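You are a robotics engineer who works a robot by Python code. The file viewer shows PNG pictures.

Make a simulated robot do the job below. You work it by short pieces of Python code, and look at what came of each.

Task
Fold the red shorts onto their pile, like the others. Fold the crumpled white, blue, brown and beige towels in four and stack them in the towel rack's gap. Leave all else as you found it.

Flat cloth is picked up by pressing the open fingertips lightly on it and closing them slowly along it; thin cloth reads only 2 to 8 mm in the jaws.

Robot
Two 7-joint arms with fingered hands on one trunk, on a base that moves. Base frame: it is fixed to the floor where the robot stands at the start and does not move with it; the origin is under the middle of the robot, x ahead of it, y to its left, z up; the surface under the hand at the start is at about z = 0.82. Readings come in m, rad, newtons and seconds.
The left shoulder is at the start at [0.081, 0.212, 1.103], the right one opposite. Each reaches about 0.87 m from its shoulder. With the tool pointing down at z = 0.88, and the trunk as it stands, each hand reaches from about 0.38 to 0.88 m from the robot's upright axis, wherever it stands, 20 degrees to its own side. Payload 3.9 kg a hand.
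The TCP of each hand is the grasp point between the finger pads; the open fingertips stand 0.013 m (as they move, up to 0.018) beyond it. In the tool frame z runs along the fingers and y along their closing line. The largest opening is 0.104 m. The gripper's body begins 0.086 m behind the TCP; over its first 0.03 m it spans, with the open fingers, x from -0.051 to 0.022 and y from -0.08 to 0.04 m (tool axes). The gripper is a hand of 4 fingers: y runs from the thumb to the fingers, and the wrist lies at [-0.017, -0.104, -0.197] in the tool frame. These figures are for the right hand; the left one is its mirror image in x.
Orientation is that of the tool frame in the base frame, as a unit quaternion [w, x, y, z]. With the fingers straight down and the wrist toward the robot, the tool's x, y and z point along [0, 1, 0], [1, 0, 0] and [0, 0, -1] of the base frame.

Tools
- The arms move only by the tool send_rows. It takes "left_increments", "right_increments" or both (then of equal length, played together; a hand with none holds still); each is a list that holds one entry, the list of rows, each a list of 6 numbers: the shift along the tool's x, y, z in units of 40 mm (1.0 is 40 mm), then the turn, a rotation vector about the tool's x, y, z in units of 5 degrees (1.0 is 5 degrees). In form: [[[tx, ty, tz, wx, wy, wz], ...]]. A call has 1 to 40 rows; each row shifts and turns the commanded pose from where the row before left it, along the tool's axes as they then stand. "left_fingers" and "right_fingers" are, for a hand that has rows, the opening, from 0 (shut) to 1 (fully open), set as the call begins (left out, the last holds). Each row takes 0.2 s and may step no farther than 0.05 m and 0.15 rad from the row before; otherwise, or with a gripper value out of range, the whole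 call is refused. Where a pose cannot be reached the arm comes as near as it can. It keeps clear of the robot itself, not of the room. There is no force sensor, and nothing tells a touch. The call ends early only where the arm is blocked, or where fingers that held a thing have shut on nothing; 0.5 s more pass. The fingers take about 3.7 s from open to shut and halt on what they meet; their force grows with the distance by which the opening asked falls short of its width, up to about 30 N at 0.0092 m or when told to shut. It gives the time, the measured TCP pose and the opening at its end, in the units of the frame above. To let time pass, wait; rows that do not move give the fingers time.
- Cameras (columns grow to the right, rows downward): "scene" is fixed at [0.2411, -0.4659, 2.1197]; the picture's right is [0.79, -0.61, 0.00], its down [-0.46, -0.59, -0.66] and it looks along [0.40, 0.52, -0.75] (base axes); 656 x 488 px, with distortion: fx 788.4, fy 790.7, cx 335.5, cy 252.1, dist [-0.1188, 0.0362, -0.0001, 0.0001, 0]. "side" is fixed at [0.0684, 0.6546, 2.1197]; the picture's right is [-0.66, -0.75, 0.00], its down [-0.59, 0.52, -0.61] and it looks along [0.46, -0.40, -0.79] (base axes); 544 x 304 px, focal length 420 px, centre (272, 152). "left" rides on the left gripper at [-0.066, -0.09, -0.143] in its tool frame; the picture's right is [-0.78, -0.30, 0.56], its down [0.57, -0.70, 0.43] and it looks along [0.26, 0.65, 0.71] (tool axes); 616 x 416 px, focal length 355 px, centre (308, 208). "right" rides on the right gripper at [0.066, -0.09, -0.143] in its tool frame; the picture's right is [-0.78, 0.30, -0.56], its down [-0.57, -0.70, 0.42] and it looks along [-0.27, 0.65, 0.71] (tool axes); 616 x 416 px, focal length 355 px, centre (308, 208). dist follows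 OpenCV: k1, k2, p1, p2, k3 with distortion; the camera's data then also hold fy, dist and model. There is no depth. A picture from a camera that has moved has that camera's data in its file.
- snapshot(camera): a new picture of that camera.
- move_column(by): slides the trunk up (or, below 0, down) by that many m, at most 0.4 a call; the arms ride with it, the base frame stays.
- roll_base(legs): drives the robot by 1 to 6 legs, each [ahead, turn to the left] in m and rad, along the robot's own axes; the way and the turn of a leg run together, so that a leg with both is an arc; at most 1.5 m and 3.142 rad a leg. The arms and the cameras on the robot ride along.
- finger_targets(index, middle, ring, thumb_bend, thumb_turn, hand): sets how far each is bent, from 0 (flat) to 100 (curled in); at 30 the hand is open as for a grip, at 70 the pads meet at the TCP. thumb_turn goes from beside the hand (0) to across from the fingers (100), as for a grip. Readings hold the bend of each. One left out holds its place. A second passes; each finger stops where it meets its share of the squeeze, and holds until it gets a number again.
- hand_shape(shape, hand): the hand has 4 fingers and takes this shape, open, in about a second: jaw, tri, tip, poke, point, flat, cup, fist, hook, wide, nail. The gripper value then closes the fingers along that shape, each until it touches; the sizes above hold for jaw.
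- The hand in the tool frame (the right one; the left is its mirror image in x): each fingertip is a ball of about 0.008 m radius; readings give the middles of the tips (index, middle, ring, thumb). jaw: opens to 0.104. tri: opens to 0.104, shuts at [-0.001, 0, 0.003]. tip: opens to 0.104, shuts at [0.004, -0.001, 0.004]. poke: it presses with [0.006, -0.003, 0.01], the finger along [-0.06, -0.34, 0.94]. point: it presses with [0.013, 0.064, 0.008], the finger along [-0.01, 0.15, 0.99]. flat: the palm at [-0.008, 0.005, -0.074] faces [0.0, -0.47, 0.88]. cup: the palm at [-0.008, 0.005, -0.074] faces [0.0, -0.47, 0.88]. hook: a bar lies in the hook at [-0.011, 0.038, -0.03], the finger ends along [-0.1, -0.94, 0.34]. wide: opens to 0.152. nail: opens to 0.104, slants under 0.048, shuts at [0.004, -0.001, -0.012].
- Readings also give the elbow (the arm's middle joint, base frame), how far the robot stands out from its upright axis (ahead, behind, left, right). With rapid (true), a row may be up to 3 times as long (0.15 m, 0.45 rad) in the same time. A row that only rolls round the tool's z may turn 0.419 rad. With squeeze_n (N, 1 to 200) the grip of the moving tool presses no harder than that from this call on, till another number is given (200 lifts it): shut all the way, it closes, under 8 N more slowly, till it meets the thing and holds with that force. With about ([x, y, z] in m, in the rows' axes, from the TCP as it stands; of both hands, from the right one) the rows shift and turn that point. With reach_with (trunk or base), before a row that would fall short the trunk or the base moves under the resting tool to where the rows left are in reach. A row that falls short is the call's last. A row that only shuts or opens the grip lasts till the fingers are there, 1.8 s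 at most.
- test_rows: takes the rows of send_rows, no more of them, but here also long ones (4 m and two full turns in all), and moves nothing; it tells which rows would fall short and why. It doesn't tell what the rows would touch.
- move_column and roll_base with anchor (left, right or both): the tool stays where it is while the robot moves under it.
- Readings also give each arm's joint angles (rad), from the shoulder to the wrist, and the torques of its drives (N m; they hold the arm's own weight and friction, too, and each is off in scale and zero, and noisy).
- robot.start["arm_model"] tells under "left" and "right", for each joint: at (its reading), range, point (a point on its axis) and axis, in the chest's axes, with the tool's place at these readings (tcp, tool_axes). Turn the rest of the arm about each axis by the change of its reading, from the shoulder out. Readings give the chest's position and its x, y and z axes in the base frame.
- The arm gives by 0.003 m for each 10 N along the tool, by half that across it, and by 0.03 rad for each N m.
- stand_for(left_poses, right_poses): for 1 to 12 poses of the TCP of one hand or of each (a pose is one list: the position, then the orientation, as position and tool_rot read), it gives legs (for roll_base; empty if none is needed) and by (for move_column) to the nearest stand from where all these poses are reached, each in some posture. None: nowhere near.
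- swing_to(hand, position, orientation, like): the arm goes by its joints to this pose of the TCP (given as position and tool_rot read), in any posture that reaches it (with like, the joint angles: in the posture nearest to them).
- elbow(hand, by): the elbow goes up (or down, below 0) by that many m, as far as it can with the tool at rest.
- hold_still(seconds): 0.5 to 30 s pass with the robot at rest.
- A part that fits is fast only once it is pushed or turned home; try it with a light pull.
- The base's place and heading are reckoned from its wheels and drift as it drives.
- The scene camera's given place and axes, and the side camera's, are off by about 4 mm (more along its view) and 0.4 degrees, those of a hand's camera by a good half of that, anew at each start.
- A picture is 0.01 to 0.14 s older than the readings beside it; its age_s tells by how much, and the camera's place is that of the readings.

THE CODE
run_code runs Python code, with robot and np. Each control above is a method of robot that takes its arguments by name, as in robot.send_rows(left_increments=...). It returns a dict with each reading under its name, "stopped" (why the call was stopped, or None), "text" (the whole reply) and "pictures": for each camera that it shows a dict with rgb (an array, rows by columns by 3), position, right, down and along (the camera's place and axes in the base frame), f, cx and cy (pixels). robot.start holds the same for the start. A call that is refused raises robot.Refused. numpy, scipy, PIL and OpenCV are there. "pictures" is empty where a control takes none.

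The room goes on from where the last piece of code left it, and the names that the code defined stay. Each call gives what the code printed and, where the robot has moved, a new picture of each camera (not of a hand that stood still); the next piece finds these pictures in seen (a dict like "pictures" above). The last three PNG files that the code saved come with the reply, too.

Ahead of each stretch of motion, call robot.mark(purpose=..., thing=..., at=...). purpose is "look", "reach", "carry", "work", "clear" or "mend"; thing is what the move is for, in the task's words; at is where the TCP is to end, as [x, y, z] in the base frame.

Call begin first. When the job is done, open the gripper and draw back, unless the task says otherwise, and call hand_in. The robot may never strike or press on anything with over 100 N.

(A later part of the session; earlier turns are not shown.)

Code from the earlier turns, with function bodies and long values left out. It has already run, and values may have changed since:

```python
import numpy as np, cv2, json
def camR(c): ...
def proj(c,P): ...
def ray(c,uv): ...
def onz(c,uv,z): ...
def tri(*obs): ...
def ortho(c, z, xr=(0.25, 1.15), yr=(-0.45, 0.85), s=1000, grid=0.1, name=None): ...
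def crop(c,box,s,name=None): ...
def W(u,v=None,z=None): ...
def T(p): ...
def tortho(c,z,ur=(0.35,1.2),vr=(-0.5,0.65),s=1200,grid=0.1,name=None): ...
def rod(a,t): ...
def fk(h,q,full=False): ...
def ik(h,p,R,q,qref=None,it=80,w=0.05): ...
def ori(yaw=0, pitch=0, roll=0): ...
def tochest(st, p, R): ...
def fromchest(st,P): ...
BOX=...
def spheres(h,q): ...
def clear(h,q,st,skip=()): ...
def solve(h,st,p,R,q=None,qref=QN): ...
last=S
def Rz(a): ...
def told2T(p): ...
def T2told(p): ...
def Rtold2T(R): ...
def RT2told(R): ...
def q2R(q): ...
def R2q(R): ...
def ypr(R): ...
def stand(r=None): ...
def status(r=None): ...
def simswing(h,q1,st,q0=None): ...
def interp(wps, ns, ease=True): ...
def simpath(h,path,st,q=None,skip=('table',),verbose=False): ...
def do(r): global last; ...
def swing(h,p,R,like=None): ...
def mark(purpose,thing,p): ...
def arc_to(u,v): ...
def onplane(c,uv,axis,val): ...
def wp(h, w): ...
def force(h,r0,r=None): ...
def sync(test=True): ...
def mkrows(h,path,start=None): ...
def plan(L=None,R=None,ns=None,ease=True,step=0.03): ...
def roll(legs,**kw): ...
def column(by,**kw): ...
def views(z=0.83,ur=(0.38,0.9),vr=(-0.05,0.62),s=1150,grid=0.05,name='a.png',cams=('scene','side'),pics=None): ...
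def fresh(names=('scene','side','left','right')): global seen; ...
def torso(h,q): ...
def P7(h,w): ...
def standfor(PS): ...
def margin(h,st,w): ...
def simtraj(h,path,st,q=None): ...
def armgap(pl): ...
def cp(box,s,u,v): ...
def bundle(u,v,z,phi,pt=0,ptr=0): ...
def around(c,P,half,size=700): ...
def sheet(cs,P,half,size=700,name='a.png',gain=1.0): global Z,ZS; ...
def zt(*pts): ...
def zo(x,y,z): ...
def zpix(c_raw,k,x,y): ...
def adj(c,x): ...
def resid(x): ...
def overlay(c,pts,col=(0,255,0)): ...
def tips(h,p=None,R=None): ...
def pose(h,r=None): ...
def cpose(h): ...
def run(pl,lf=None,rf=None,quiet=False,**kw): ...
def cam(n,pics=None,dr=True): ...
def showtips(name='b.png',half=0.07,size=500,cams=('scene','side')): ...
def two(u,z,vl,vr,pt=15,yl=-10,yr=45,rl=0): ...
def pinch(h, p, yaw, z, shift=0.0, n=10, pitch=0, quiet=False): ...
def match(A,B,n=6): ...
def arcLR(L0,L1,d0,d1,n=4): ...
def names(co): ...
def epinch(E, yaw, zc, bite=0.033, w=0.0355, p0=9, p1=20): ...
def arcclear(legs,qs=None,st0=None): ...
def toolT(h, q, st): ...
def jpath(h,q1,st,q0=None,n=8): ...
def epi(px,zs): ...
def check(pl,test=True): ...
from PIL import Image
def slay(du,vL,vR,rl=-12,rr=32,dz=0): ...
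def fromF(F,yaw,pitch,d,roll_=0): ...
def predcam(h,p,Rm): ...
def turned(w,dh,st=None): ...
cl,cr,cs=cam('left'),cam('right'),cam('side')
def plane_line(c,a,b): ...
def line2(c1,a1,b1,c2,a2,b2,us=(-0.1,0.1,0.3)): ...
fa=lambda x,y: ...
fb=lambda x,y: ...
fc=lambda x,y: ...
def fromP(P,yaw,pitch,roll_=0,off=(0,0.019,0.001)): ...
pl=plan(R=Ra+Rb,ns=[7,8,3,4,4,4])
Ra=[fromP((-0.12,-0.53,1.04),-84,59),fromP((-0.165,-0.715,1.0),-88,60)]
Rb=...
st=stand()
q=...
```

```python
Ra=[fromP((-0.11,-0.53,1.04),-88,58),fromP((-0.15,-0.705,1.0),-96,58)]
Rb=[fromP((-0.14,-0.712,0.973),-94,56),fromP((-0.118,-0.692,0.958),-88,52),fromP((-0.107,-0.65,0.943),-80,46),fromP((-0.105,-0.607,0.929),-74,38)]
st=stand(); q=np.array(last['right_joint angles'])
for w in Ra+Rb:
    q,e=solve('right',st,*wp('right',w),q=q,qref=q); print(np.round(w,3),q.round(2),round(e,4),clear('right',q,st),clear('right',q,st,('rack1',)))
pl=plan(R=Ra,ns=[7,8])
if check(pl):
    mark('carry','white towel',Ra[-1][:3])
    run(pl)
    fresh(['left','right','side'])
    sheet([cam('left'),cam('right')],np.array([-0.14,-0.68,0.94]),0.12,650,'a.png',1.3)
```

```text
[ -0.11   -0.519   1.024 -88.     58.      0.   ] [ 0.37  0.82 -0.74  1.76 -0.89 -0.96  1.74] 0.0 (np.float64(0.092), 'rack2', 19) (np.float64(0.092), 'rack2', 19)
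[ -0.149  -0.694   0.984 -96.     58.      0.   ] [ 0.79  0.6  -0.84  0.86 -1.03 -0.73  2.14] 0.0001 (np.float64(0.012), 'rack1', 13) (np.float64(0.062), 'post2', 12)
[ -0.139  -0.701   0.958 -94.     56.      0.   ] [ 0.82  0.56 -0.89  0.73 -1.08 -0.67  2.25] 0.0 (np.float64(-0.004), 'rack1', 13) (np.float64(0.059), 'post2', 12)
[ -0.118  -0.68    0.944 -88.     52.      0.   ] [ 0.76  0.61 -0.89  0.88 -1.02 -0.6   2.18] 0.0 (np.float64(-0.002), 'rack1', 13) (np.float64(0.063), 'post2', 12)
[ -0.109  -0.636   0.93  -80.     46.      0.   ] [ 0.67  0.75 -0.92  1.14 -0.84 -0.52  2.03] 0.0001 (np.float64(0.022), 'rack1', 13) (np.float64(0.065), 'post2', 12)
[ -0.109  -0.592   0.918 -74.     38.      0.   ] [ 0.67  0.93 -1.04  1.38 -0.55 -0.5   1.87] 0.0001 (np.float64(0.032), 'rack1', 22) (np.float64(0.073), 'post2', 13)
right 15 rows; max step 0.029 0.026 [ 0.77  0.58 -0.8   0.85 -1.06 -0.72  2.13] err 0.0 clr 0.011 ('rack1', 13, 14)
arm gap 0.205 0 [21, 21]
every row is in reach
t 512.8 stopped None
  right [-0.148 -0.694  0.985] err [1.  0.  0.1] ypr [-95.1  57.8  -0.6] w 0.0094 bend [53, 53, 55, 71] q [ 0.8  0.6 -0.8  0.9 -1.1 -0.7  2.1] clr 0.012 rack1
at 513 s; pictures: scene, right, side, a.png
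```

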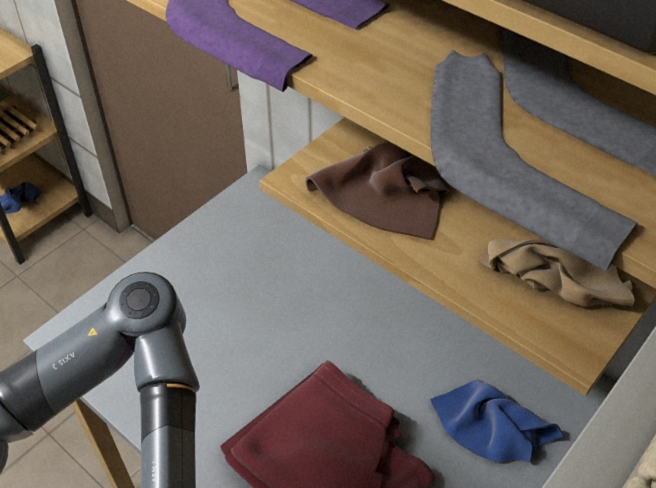

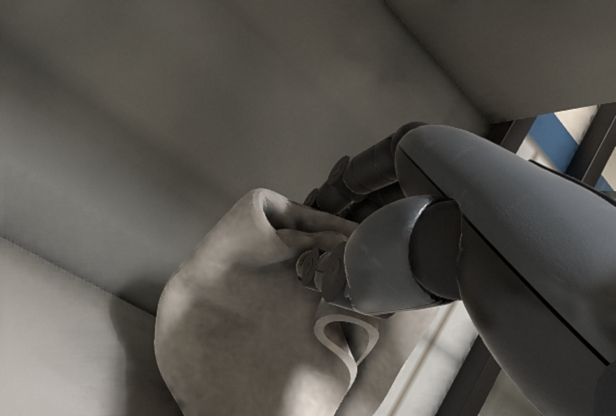

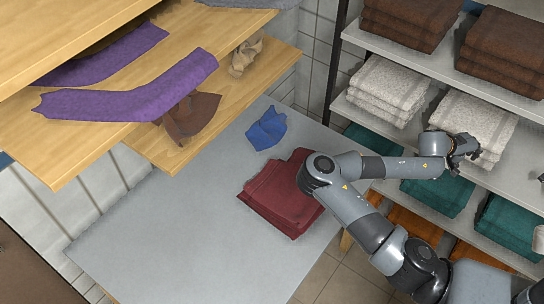

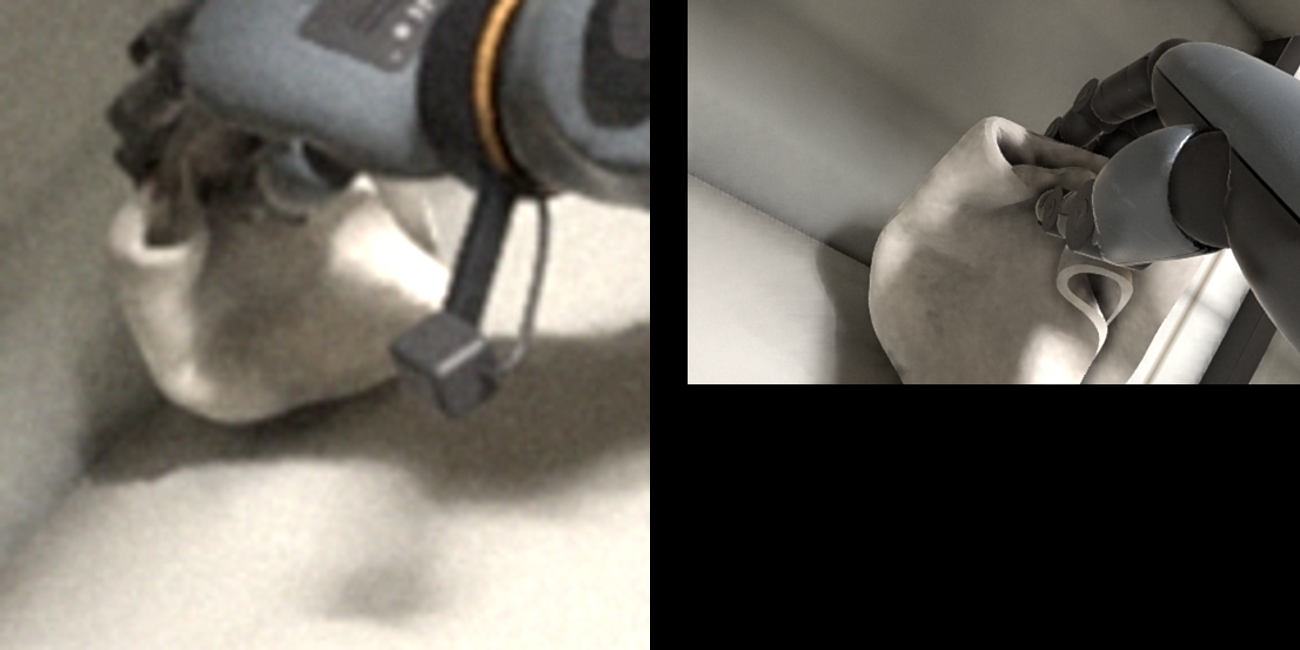

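```python
cl=cam('left'); crop(cl,(330,20,600,230),4.5,'a.png')
for z in (0.885,0.895,0.905): print(z,zo(228,421,z),zo(395,378,z),zo(165,400,z))
print(zt((150,250),(1005,150)))
match([(115,260),(140,345),(165,400)],[(945,160),(880,235),(868,300),(900,382)],3)
print(tips('right').round(3))
```

```text
0.885 [-0.153 -0.805  0.885] [-0.177 -0.718  0.885] [-0.168 -0.871  0.885]
0.895 [-0.142 -0.785  0.895] [-0.166 -0.701  0.895] [-0.157 -0.85   0.895]
0.905 [-0.132 -0.765  0.905] [-0.154 -0.684  0.905] [-0.146 -0.828  0.905]
(array([-0.12 , -0.715,  1.002]), array([0.001, 0.001]))
[115. 260.] [945. 160.] (array([-0.116, -0.748,  0.99 ]), array([0.01, 0.01]))
[128. 302.] [945. 160.] (array([-0.107, -0.734,  0.985]), array([0.002, 0.002]))
[140. 345.] [926. 182.] (array([-0.105, -0.737,  0.97 ]), array([0., 0.]))
[140. 345.] [926. 182.] (array([-0.105, -0.737,  0.97 ]), array([0., 0.]))
[152. 372.] [907. 204.] (array([-0.105, -0.742,  0.956]), array([0., 0.]))
[165. 400.] [888. 226.] (array([-0.104, -0.746,  0.942]), array([0., 0.]))
[[-0.139 -0.714  1.008]
 [-0.161 -0.713  1.008]
 [-0.182 -0.707  1.009]
 [-0.148 -0.698  0.992]]
at 513 s; pictures: a.png
```

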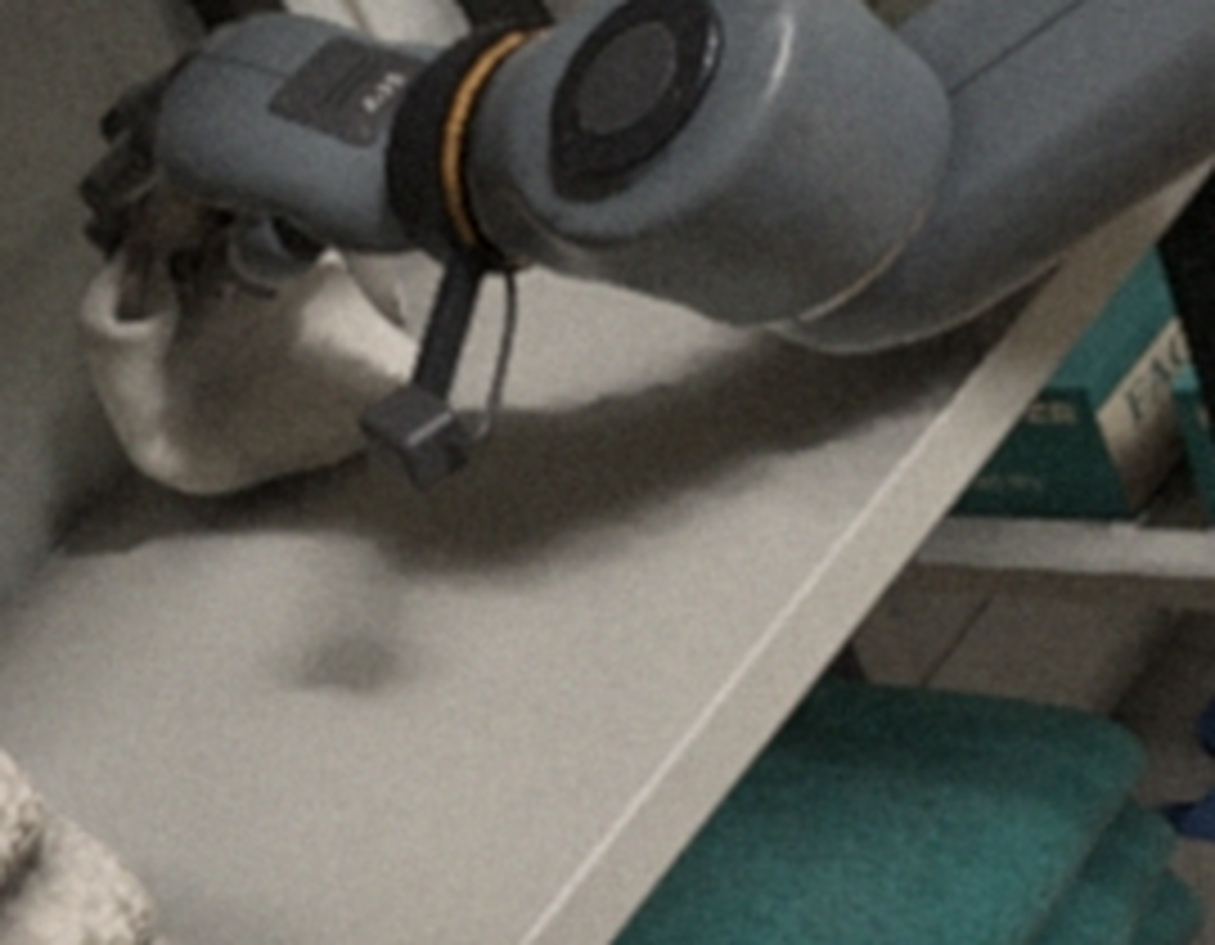

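```python
cr2=cam('right')
for z in (0.885,0.895,0.905): print(z,onz(cr2,(0,237),z).round(3),onz(cr2,(150,312),z).round(3),onz(cl,(330+60/4.5,20+550/4.5),z).round(3))
line2(cr2,(0,237),(150,312),cr,fb(480,375),fb(620,465),us=(-0.1,0,0.05))
line2(cr2,(0,237),(150,312),cl,fa(460,222),fa(205,520),us=(-0.1,0,0.05))
im=np.clip(cr2['rgb'].astype(float)*2.0,0,255).astype(np.uint8); Image.fromarray(im).resize((1232,832),Image.LANCZOS).save('a.png')
print(last['right_joint torques'])
```

```text
0.885 [-0.003 -0.867  0.885] [-0.129 -0.874  0.885] [-0.113 -0.875  0.885]
0.895 [-0.009 -0.834  0.895] [-0.122 -0.84   0.895] [-0.103 -0.853  0.895]
0.905 [-0.015 -0.8    0.905] [-0.116 -0.806  0.905] [-0.094 -0.831  0.905]
-0.1 [-0.756  0.919]
0 [-0.754  0.918]
0.05 [-0.753  0.918]
-0.1 [-0.859  0.889]
0 [-0.858  0.888]
0.05 [-0.857  0.887]
[19.81, 6.81, 5.31, 3.5, -0.14, -0.37, 0.41]
at 513 s; pictures: a.png
```

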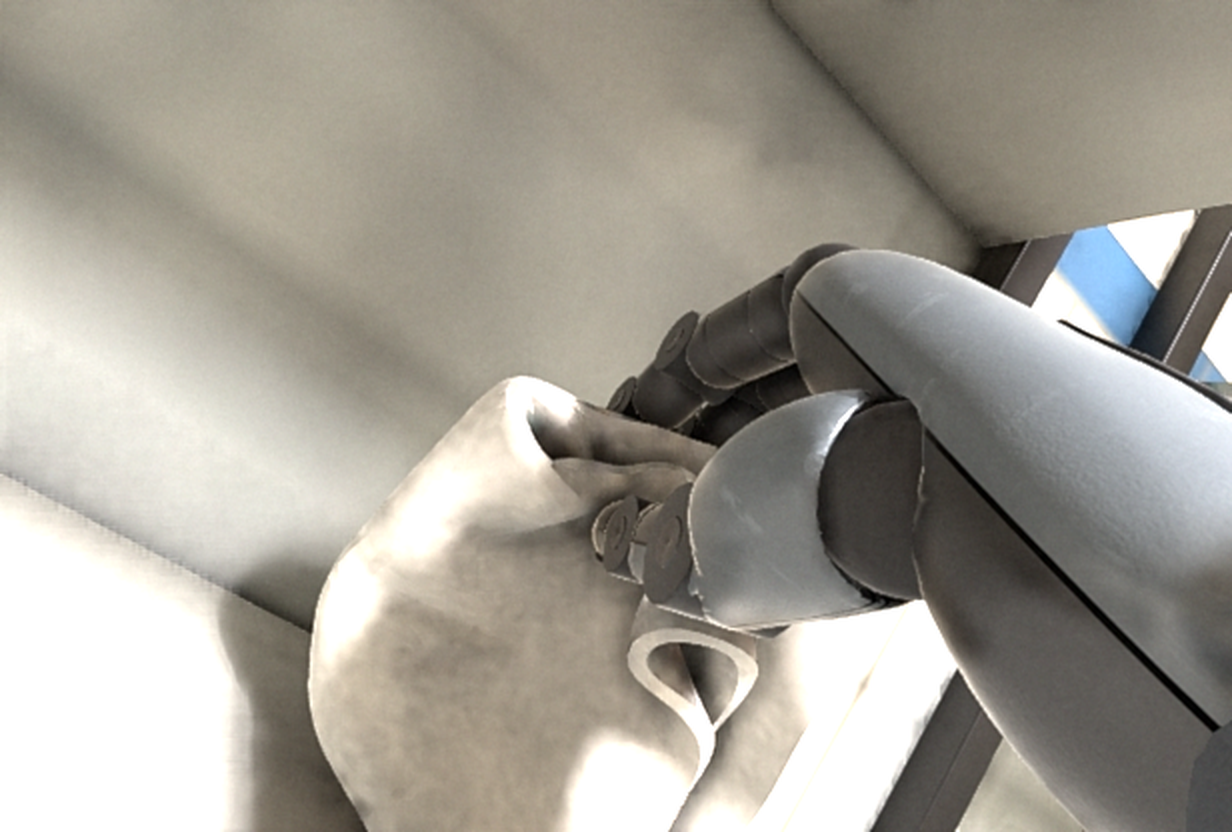

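```python
w=fromP((-0.15,-0.715,1.03),-96,64)
pl=plan(R=[w],ns=[4])
if check(pl):
    mark('mend','white towel',w[:3])
    run(pl)
    fresh(['left','right'])
    sheet([cam('left'),cam('right')],np.array([-0.14,-0.70,0.96]),0.12,650,'a.png',1.5)
```

```text
right 4 rows; max step 0.010 0.033 [ 0.83  0.59 -0.83  0.78 -1.18 -0.75  2.26] err 0.0001 clr 0.013 ('rack1', 13, 0)
arm gap 0.298 0 [20, 15]
every row is in reach
t 515.0 stopped None
  right [-0.148 -0.706  1.014] err [ 0.9 -0.1  0.5] ypr [-95.2  63.9  -0.6] w 0.009 bend [53, 53, 55, 71] q [ 0.8  0.6 -0.8  0.8 -1.2 -0.7  2.3] clr 0.023 rack1
at 515 s; pictures: scene, right, side, a.png
```

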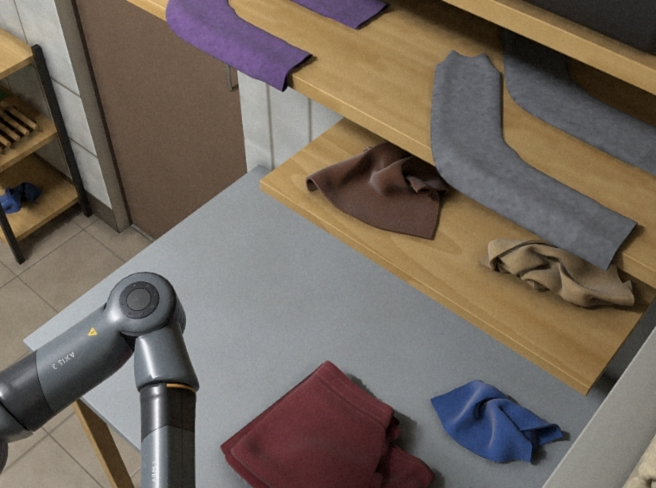

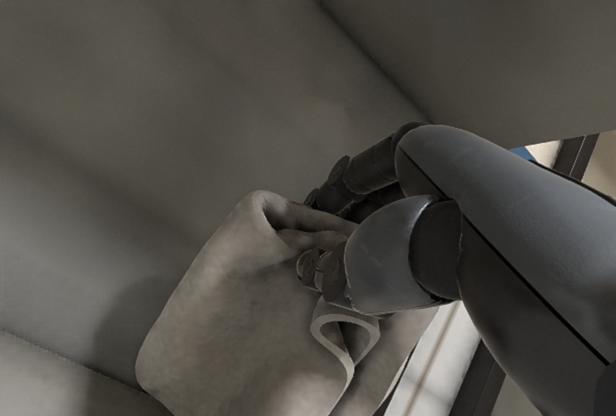

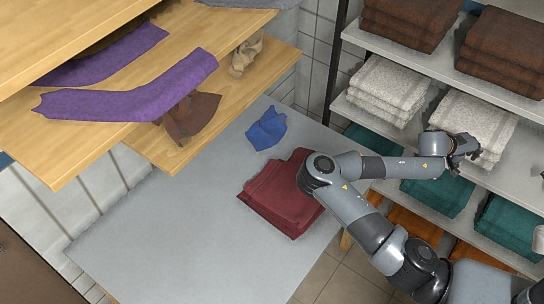

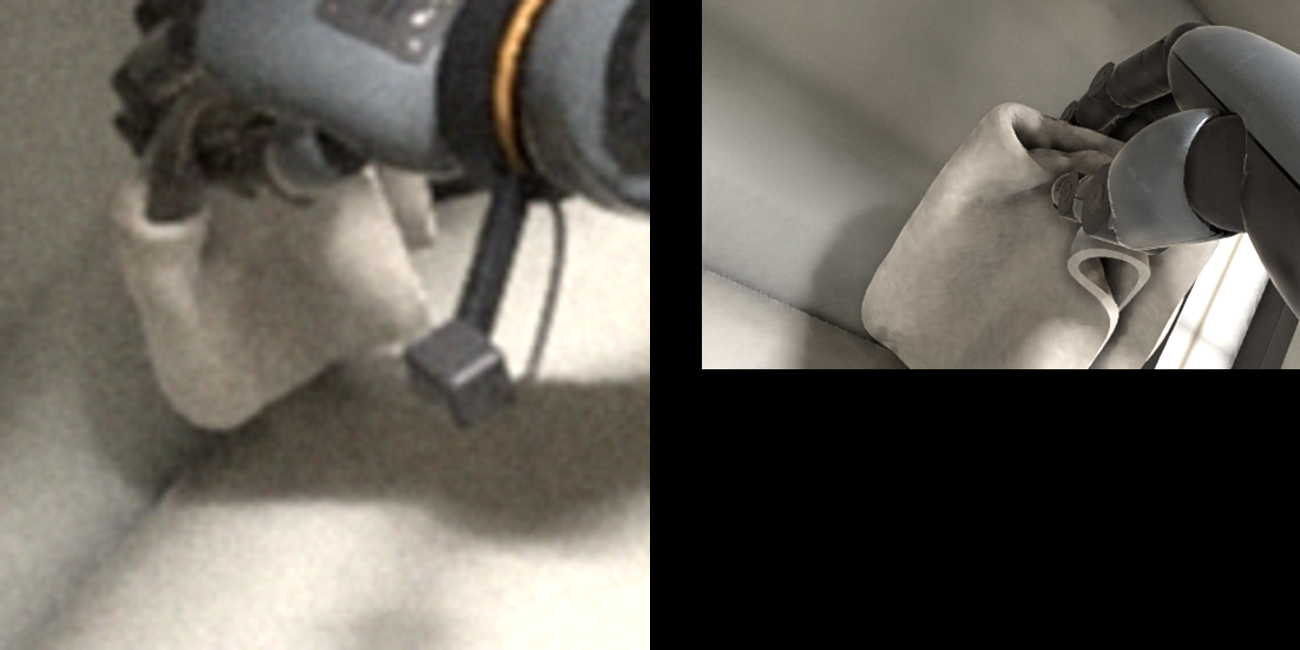

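```python
Rb=[fromP((-0.14,-0.708,1.005),-94,61),fromP((-0.115,-0.684,0.983),-88,56),fromP((-0.105,-0.645,0.96),-81,48)]
pl=plan(R=Rb,ns=[3,4,4])
if check(pl):
    mark('carry','white towel',Rb[-1][:3])
    run(pl)
    fresh(['left','right'])
    sheet([cam('left'),cam('right')],np.array([-0.12,-0.68,0.92]),0.12,650,'a.png',1.3)
```

```text
right 11 rows; max step 0.014 0.057 [ 0.62  0.72 -0.81  1.2  -0.86 -0.54  1.94] err 0.0002 clr 0.006 ('rack1', 13, 4)
arm gap 0.279 10 [20, 21]
every row is in reach
t 518.5 stopped None
  right [-0.107 -0.632  0.946] err [-0.2 -0.2 -0.1] ypr [-80.9  48.2  -0. ] w 0.009 bend [53, 54, 55, 71] q [ 0.6  0.7 -0.8  1.2 -0.9 -0.5  2. ] clr 0.032 rack1
at 519 s; pictures: scene, right, side, a.png
```

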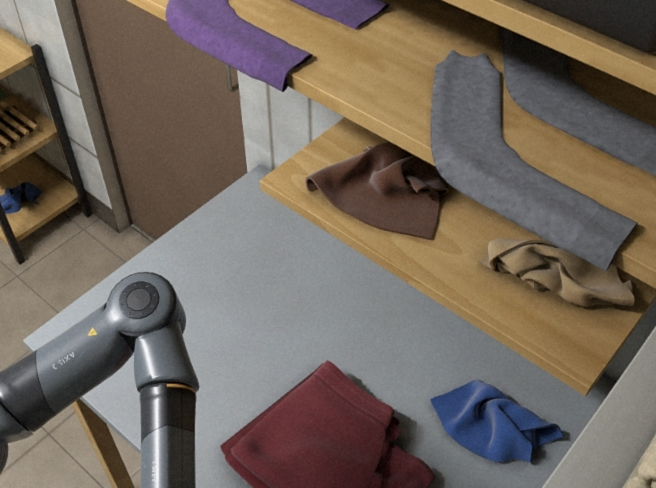

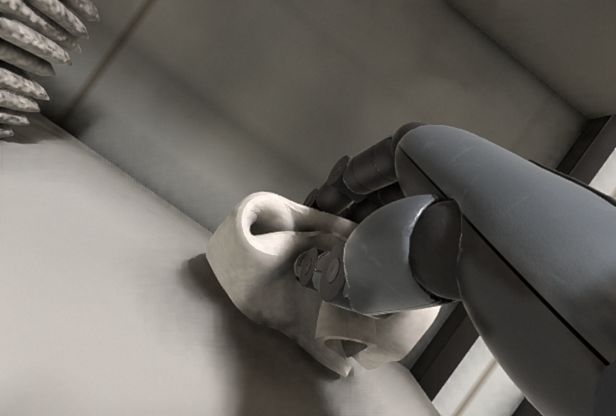

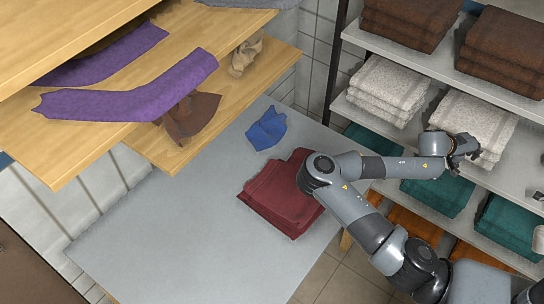

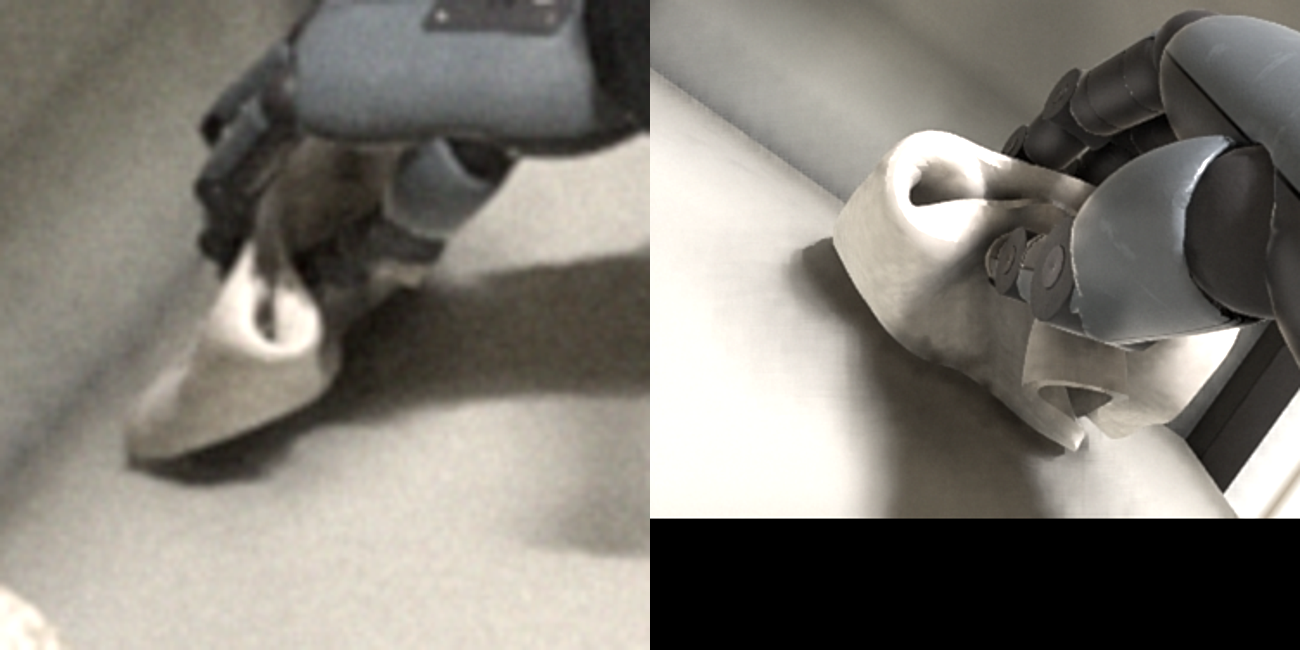

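```python
print(zo(1078,447,0.892),zt((130,455),(835,235)),zt((420,283),(1078,447)))
Rb=[fromP((-0.104,-0.615,0.94),-78,42),fromP((-0.104,-0.592,0.922),-75,36)]
pl=plan(R=Rb,ns=[3,4])
if check(pl):
    mark('carry','white towel',Rb[-1][:3])
    run(pl)
    fresh(['left','right'])
    sheet([cam('left'),cam('right')],np.array([-0.11,-0.63,0.90]),0.12,650,'a.png',1.2)
```

```text
[-0.199 -0.719  0.892] (array([-0.058, -0.754,  0.905]), array([0.006, 0.006])) (array([-0.184, -0.701,  0.894]), array([0.006, 0.006]))
right 7 rows; max step 0.014 0.045 [ 0.58  0.89 -0.94  1.46 -0.44 -0.55  1.68] err 0.0001 clr 0.028 ('rack1', 22, 6)
arm gap 0.277 1 [20, 21]
every row is in reach
t 520.5 stopped None
  right [-0.108 -0.576  0.913] err [0.6 0.2 1.7] ypr [-74.8  36.1  -0.1] w 0.009 bend [54, 55, 55, 71] q [ 0.6  0.9 -0.9  1.5 -0.4 -0.6  1.7] clr 0.029 rack1
at 520 s; pictures: scene, right, side, a.png
```

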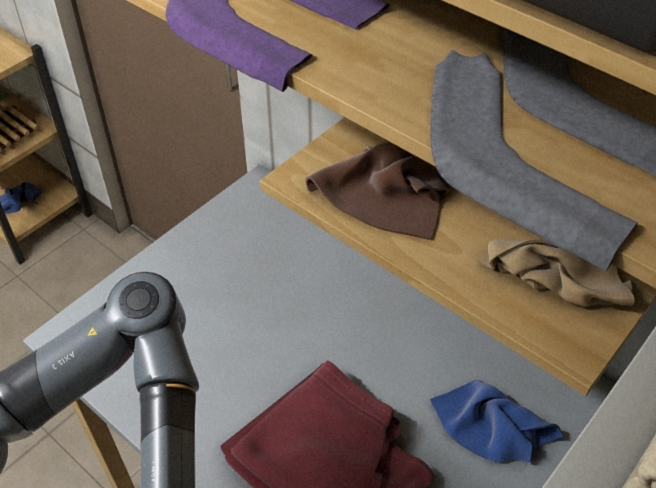

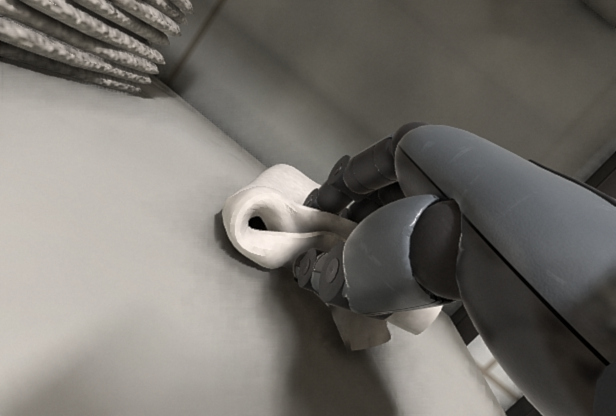

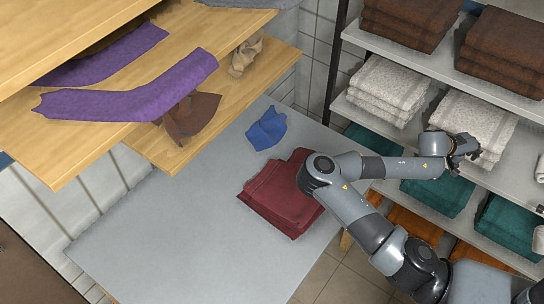

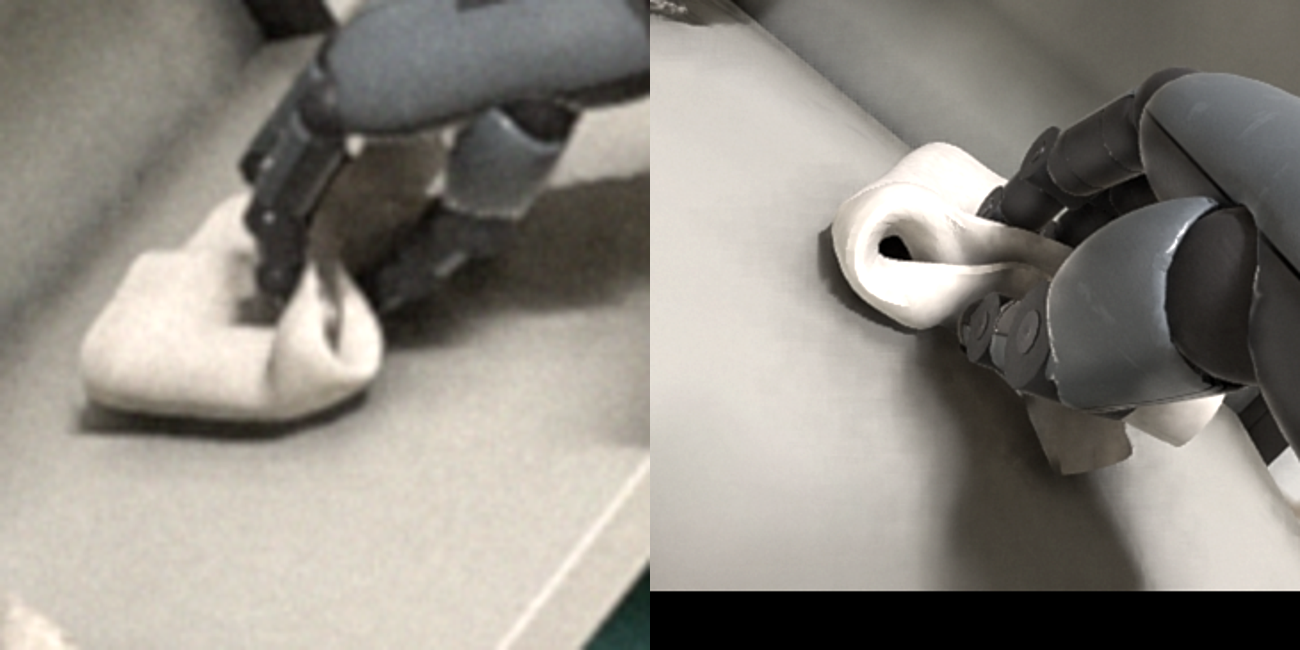

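```python
Rc=[(-0.109,-0.574,0.922,-75,29,0),(-0.112,-0.56,0.924,-75,24,0),(-0.116,-0.54,0.935,-76,22,0),(-0.12,-0.50,0.985,-80,18,0),(-0.13,-0.44,1.03,-85,15,0)]
pl=plan(R=Rc,ns=[4,4,3,3,4])
if check(pl):
    mark('clear','white towel',Rc[-1][:3])
    run(pl,rf=0.55)
    fresh(['left','right','side'])
    sheet([cam('left'),cam('right'),cam('side')],np.array([-0.11,-0.63,0.90]),0.11,650,'a.png',1.2)
    views(0.90,(-0.28,0.08),(-0.80,-0.45),1500,0.05,'b.png',('left','right'))
```

```text
right 18 rows; max step 0.024 0.037 [ 0.82  1.36 -1.    2.25  0.46 -1.2   1.46] err 0.0002 clr 0.031 ('rack1', 22, 0)
arm gap 0.201 16 [20, 21]
every row is in reach
t 524.6 stopped None
  right [-0.13  -0.44   1.031] err [-0.1  0.4  0.8] ypr [-84.7  15.3  -0.1] w 0.0566 bend [48, 48, 48, 48] q [ 0.8  1.4 -1.   2.3  0.5 -1.2  1.5] clr 0.063 rack2
at 525 s; pictures: scene, right, side, a.png, b.png
```

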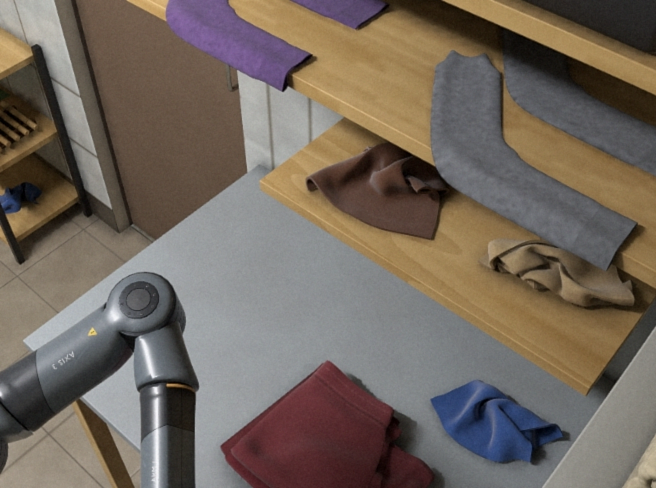

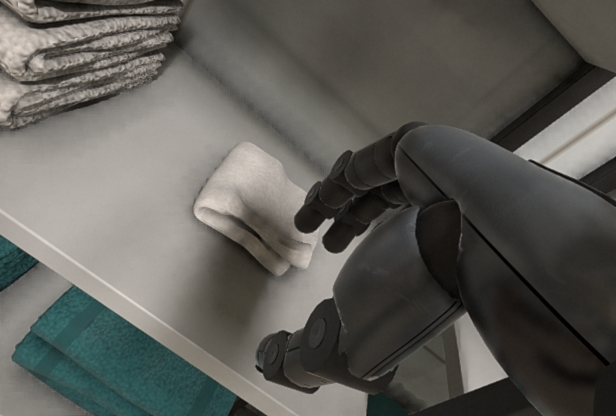

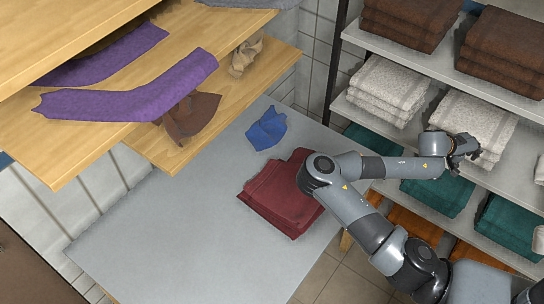

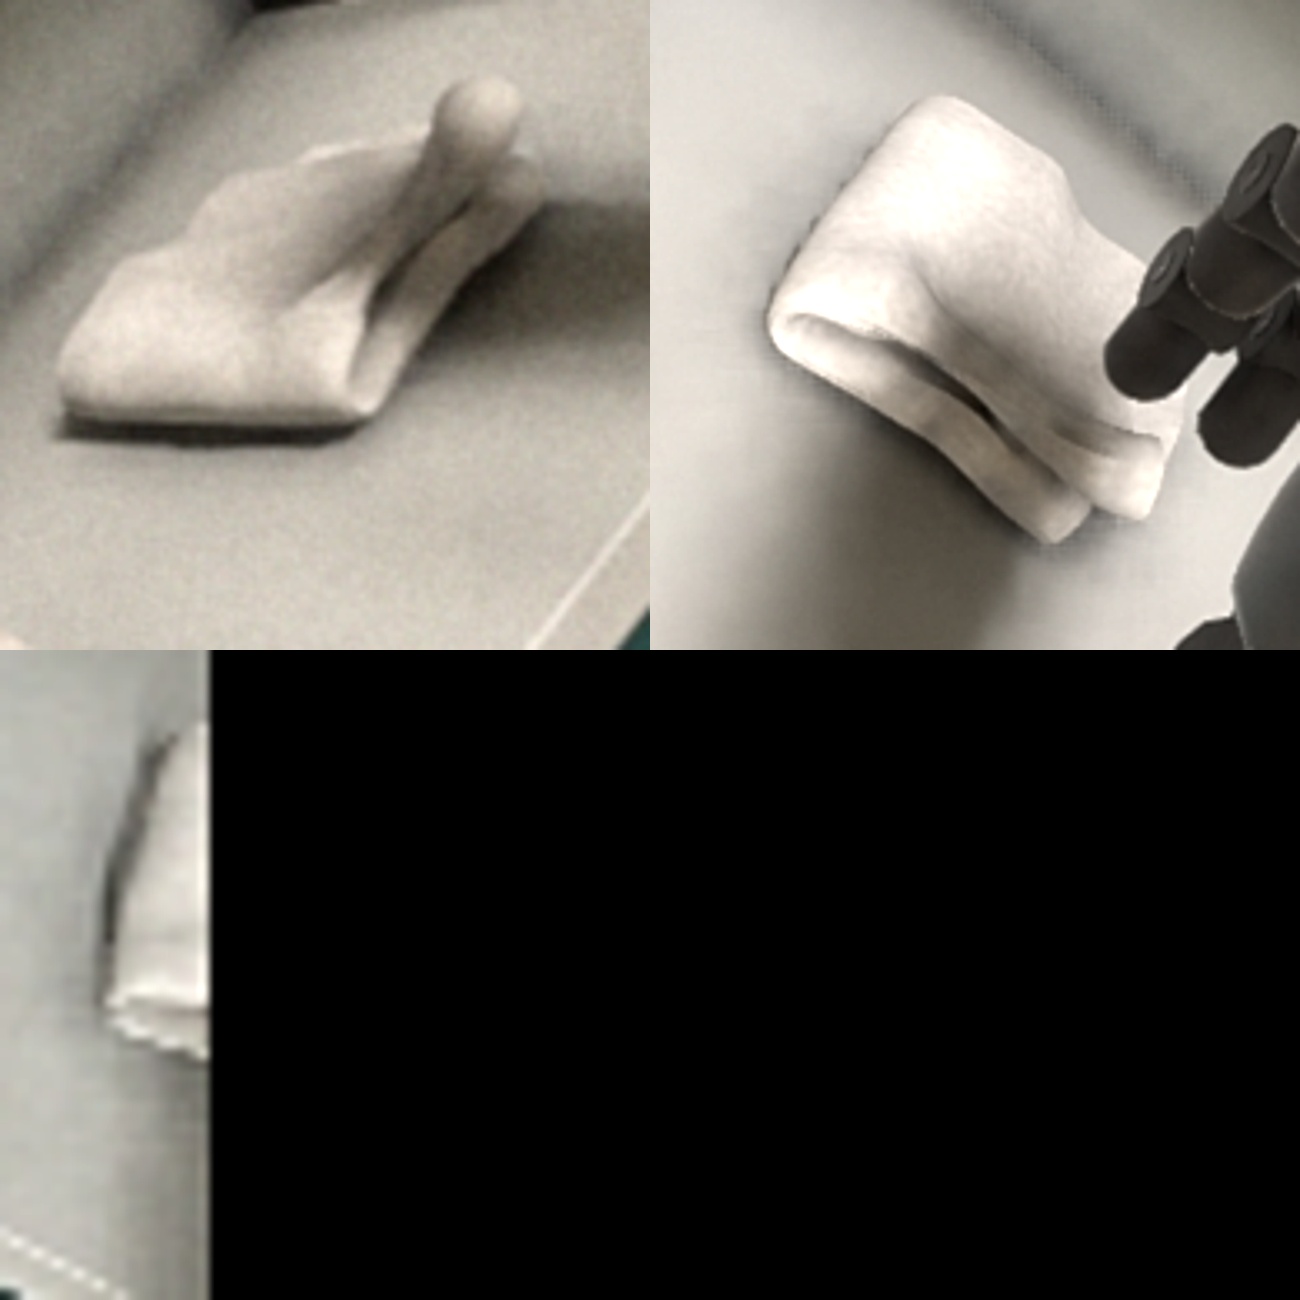

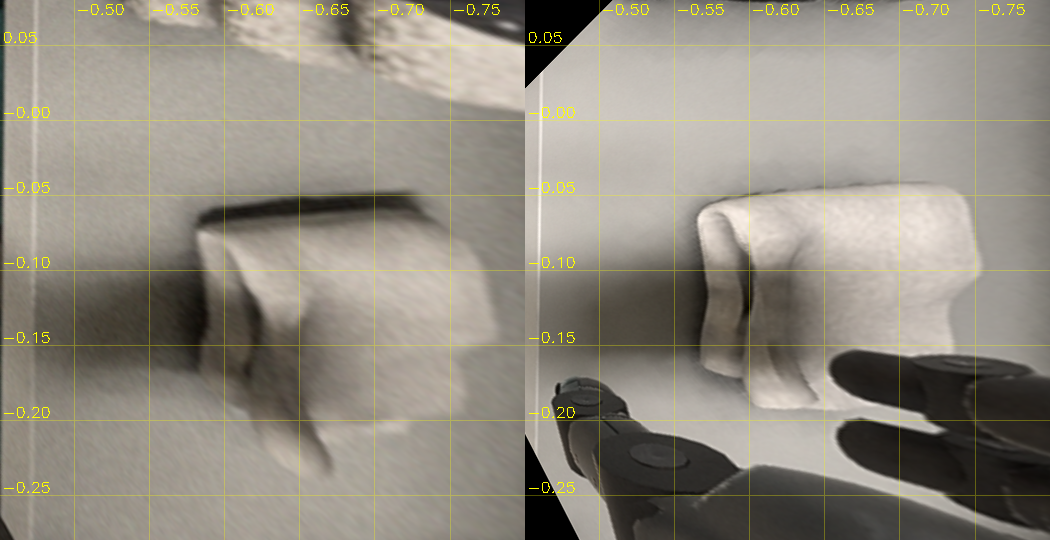

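```python
def avgcam(n,k=6):
    acc=[]
    for i in range(k):
        fresh([n]); c=cam(n); acc.append(c['rgb'].astype(np.float32))
    c=dict(c); c['rgb']=np.clip(np.mean(acc,0),0,255).astype(np.uint8); return c
SC=avgcam('scene',8); SD=avgcam('side',8)
sheet([SC,SD],np.array([0.92,-0.27,0.84]),0.16,750,'a.png',1.7)
Image.fromarray(np.clip(np.hstack([ortho(c,0.83,(0.75,1.11),(-0.45,-0.08),1700,0.05) for c in (SC,SD)])*1.5,0,255).astype(np.uint8)).save('b.png')
```

```text
at 525 s; pictures: a.png, b.png
```

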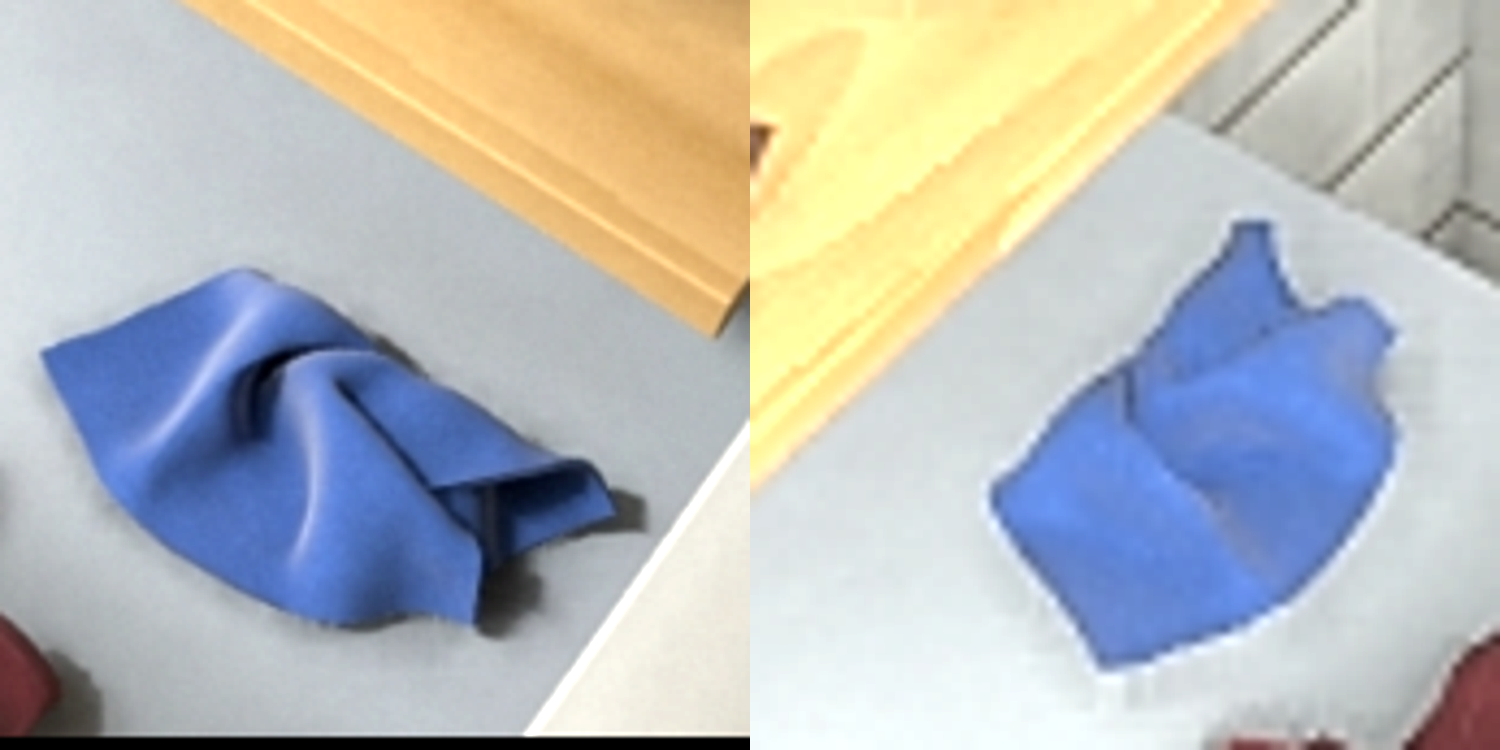

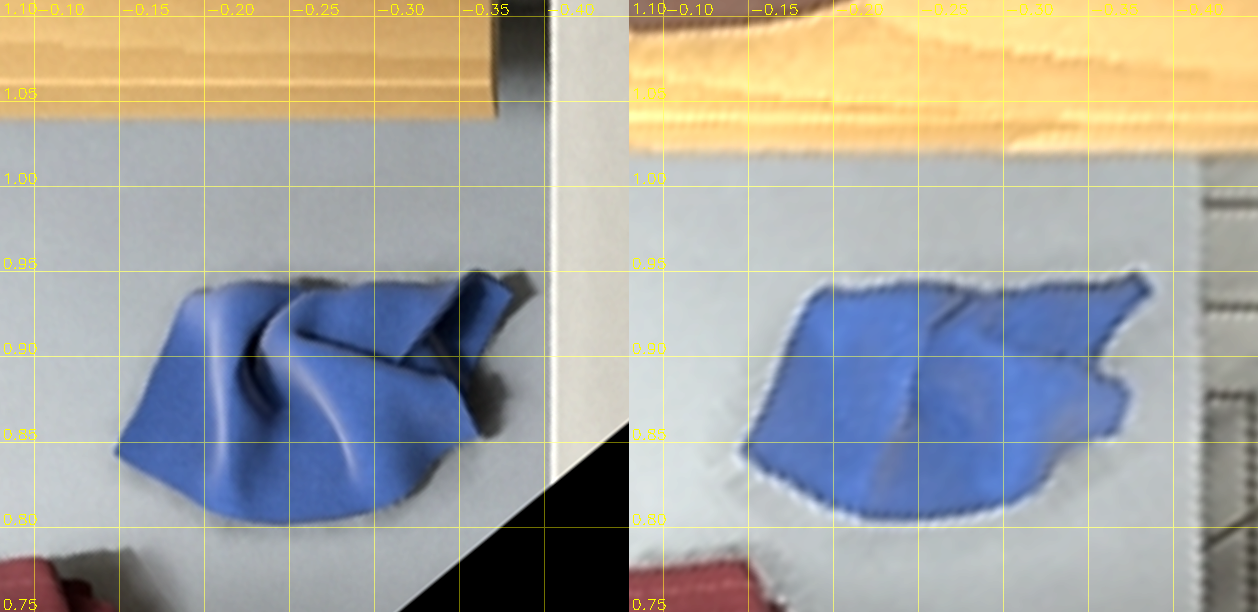

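```python
print('corner',zt((474,625),(1392,338)),'arch',zt((474,540),(1358,300)), zt((430,495),(1310,320)), 'L1',zt((42,352),(1102,668)))
legs=[[0,np.radians(79.7)],[0.215,0]]
print(arcclear(legs))
st=(0.158,0.2,3.3,1.216)
for o in [(-22,10,0),(-22,20,0)]:
    q,e=solve('right',st,np.array([0.875,-0.345,0.838]),ori(*o)); print(q.round(2),e,clear('right',q,st,('table',)))
```

```text
corner (array([ 0.854, -0.362,  0.831]), array([0., 0.])) arch (array([ 0.863, -0.346,  0.866]), array([0.003, 0.003])) (array([ 0.869, -0.322,  0.869]), array([0.001, 0.001])) L1 (array([ 0.845, -0.147,  0.828]), array([0., 0.]))
({'left': (0.106, 'low', 20, 3), 'right': (0.03, 'low', 20, 3)}, array([0.157, 0.2  , 3.322, 1.216]))
[ 0.52  0.69 -0.05  0.9   0.42 -0.72  0.33] 9.480473182289164e-05 (np.float64(0.091), 'post', 17)
[ 0.4   0.64 -0.    1.    0.23 -0.53  0.45] 6.565367527542084e-05 (np.float64(0.09), 'post', 18)
at 525 s; pictures: none, as the robot has not moved
```

```python
def before(w,st1,st0=None):
    # pose w wanted at stand st1 -> pose now
    st0=st0 or stand(); p=Rz(st0[2]-st1[2])@(np.array(w[:3],float)-[st1[0],st1[1],0])+[st0[0],st0[1],st0[3]-st1[3]]
    return (float(p[0]),float(p[1]),float(p[2]),w[3]+st0[2]-st1[2],w[4],w[5])
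st1=(0.157,0.2,3.3,1.216)
w=before((0.67,-0.06,1.01,-12,18,0),st1); print(np.round(w,3))
pl=plan(R=[w],ns=[5])
ok=check(pl)
qs={'left':np.array(last['left_joint angles']),'right':simpath('right',pl['right'],stand())[0]}
print(arcclear(legs,qs))
if ok:
    mark('reach','blue towel',(0.67,-0.06,1.01))
    run(pl)
    r=roll(legs)
    fresh()
    showtips('b.png',0.06,450)
```

```text
[ -0.222  -0.364   1.01  -91.678  18.      0.   ]
right 5 rows; max step 0.031 0.033 [ 0.46  1.82 -0.92  2.48  0.22 -1.07  1.82] err 0.0332 clr 0.058 ('post2', 19, 4)
arm gap 0.215 0 [20, 21]
every row is in reach
({'left': (0.106, 'low', 20, 3), 'right': (0.07, 'post2', 19, -72)}, array([0.157, 0.2  , 3.322, 1.216]))
t 526.3 stopped None
  right [-0.221 -0.364  1.011] err [ 0.3 -0.6  0.8] ypr [-91.5  17.9  -0.2] w 0.0566 bend [48, 48, 48, 48] q [ 0.   1.6 -0.4  2.5  0.2 -1.2  1.6] clr 0.081 post2
t 531.6 stopped None stand [0.15  0.206 4.842 1.215] out [0.62, 0.24, 0.55, 0.58]
  left [0.697 0.355 1.091] ypr [-36.5  20.   -0.4] w 0.0374 bend [56.0, 56.0, 56.0, 56.0, 100.0] q [ 1.28  1.54 -1.34  2.29  1.02 -0.44  0.73] clr (np.float64(0.127), 'low', 20)
  right [ 0.67  -0.04   1.012] ypr [-10.3  18.   -0. ] w 0.0566 bend [48.0, 48.0, 48.0, 48.0, 100.0] q [ 0.02  1.61 -0.43  2.51  0.24 -1.16  1.61] clr (np.float64(0.124), 'rack2', 5)
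at 532 s; pictures: scene, right, left, side, b.png
```

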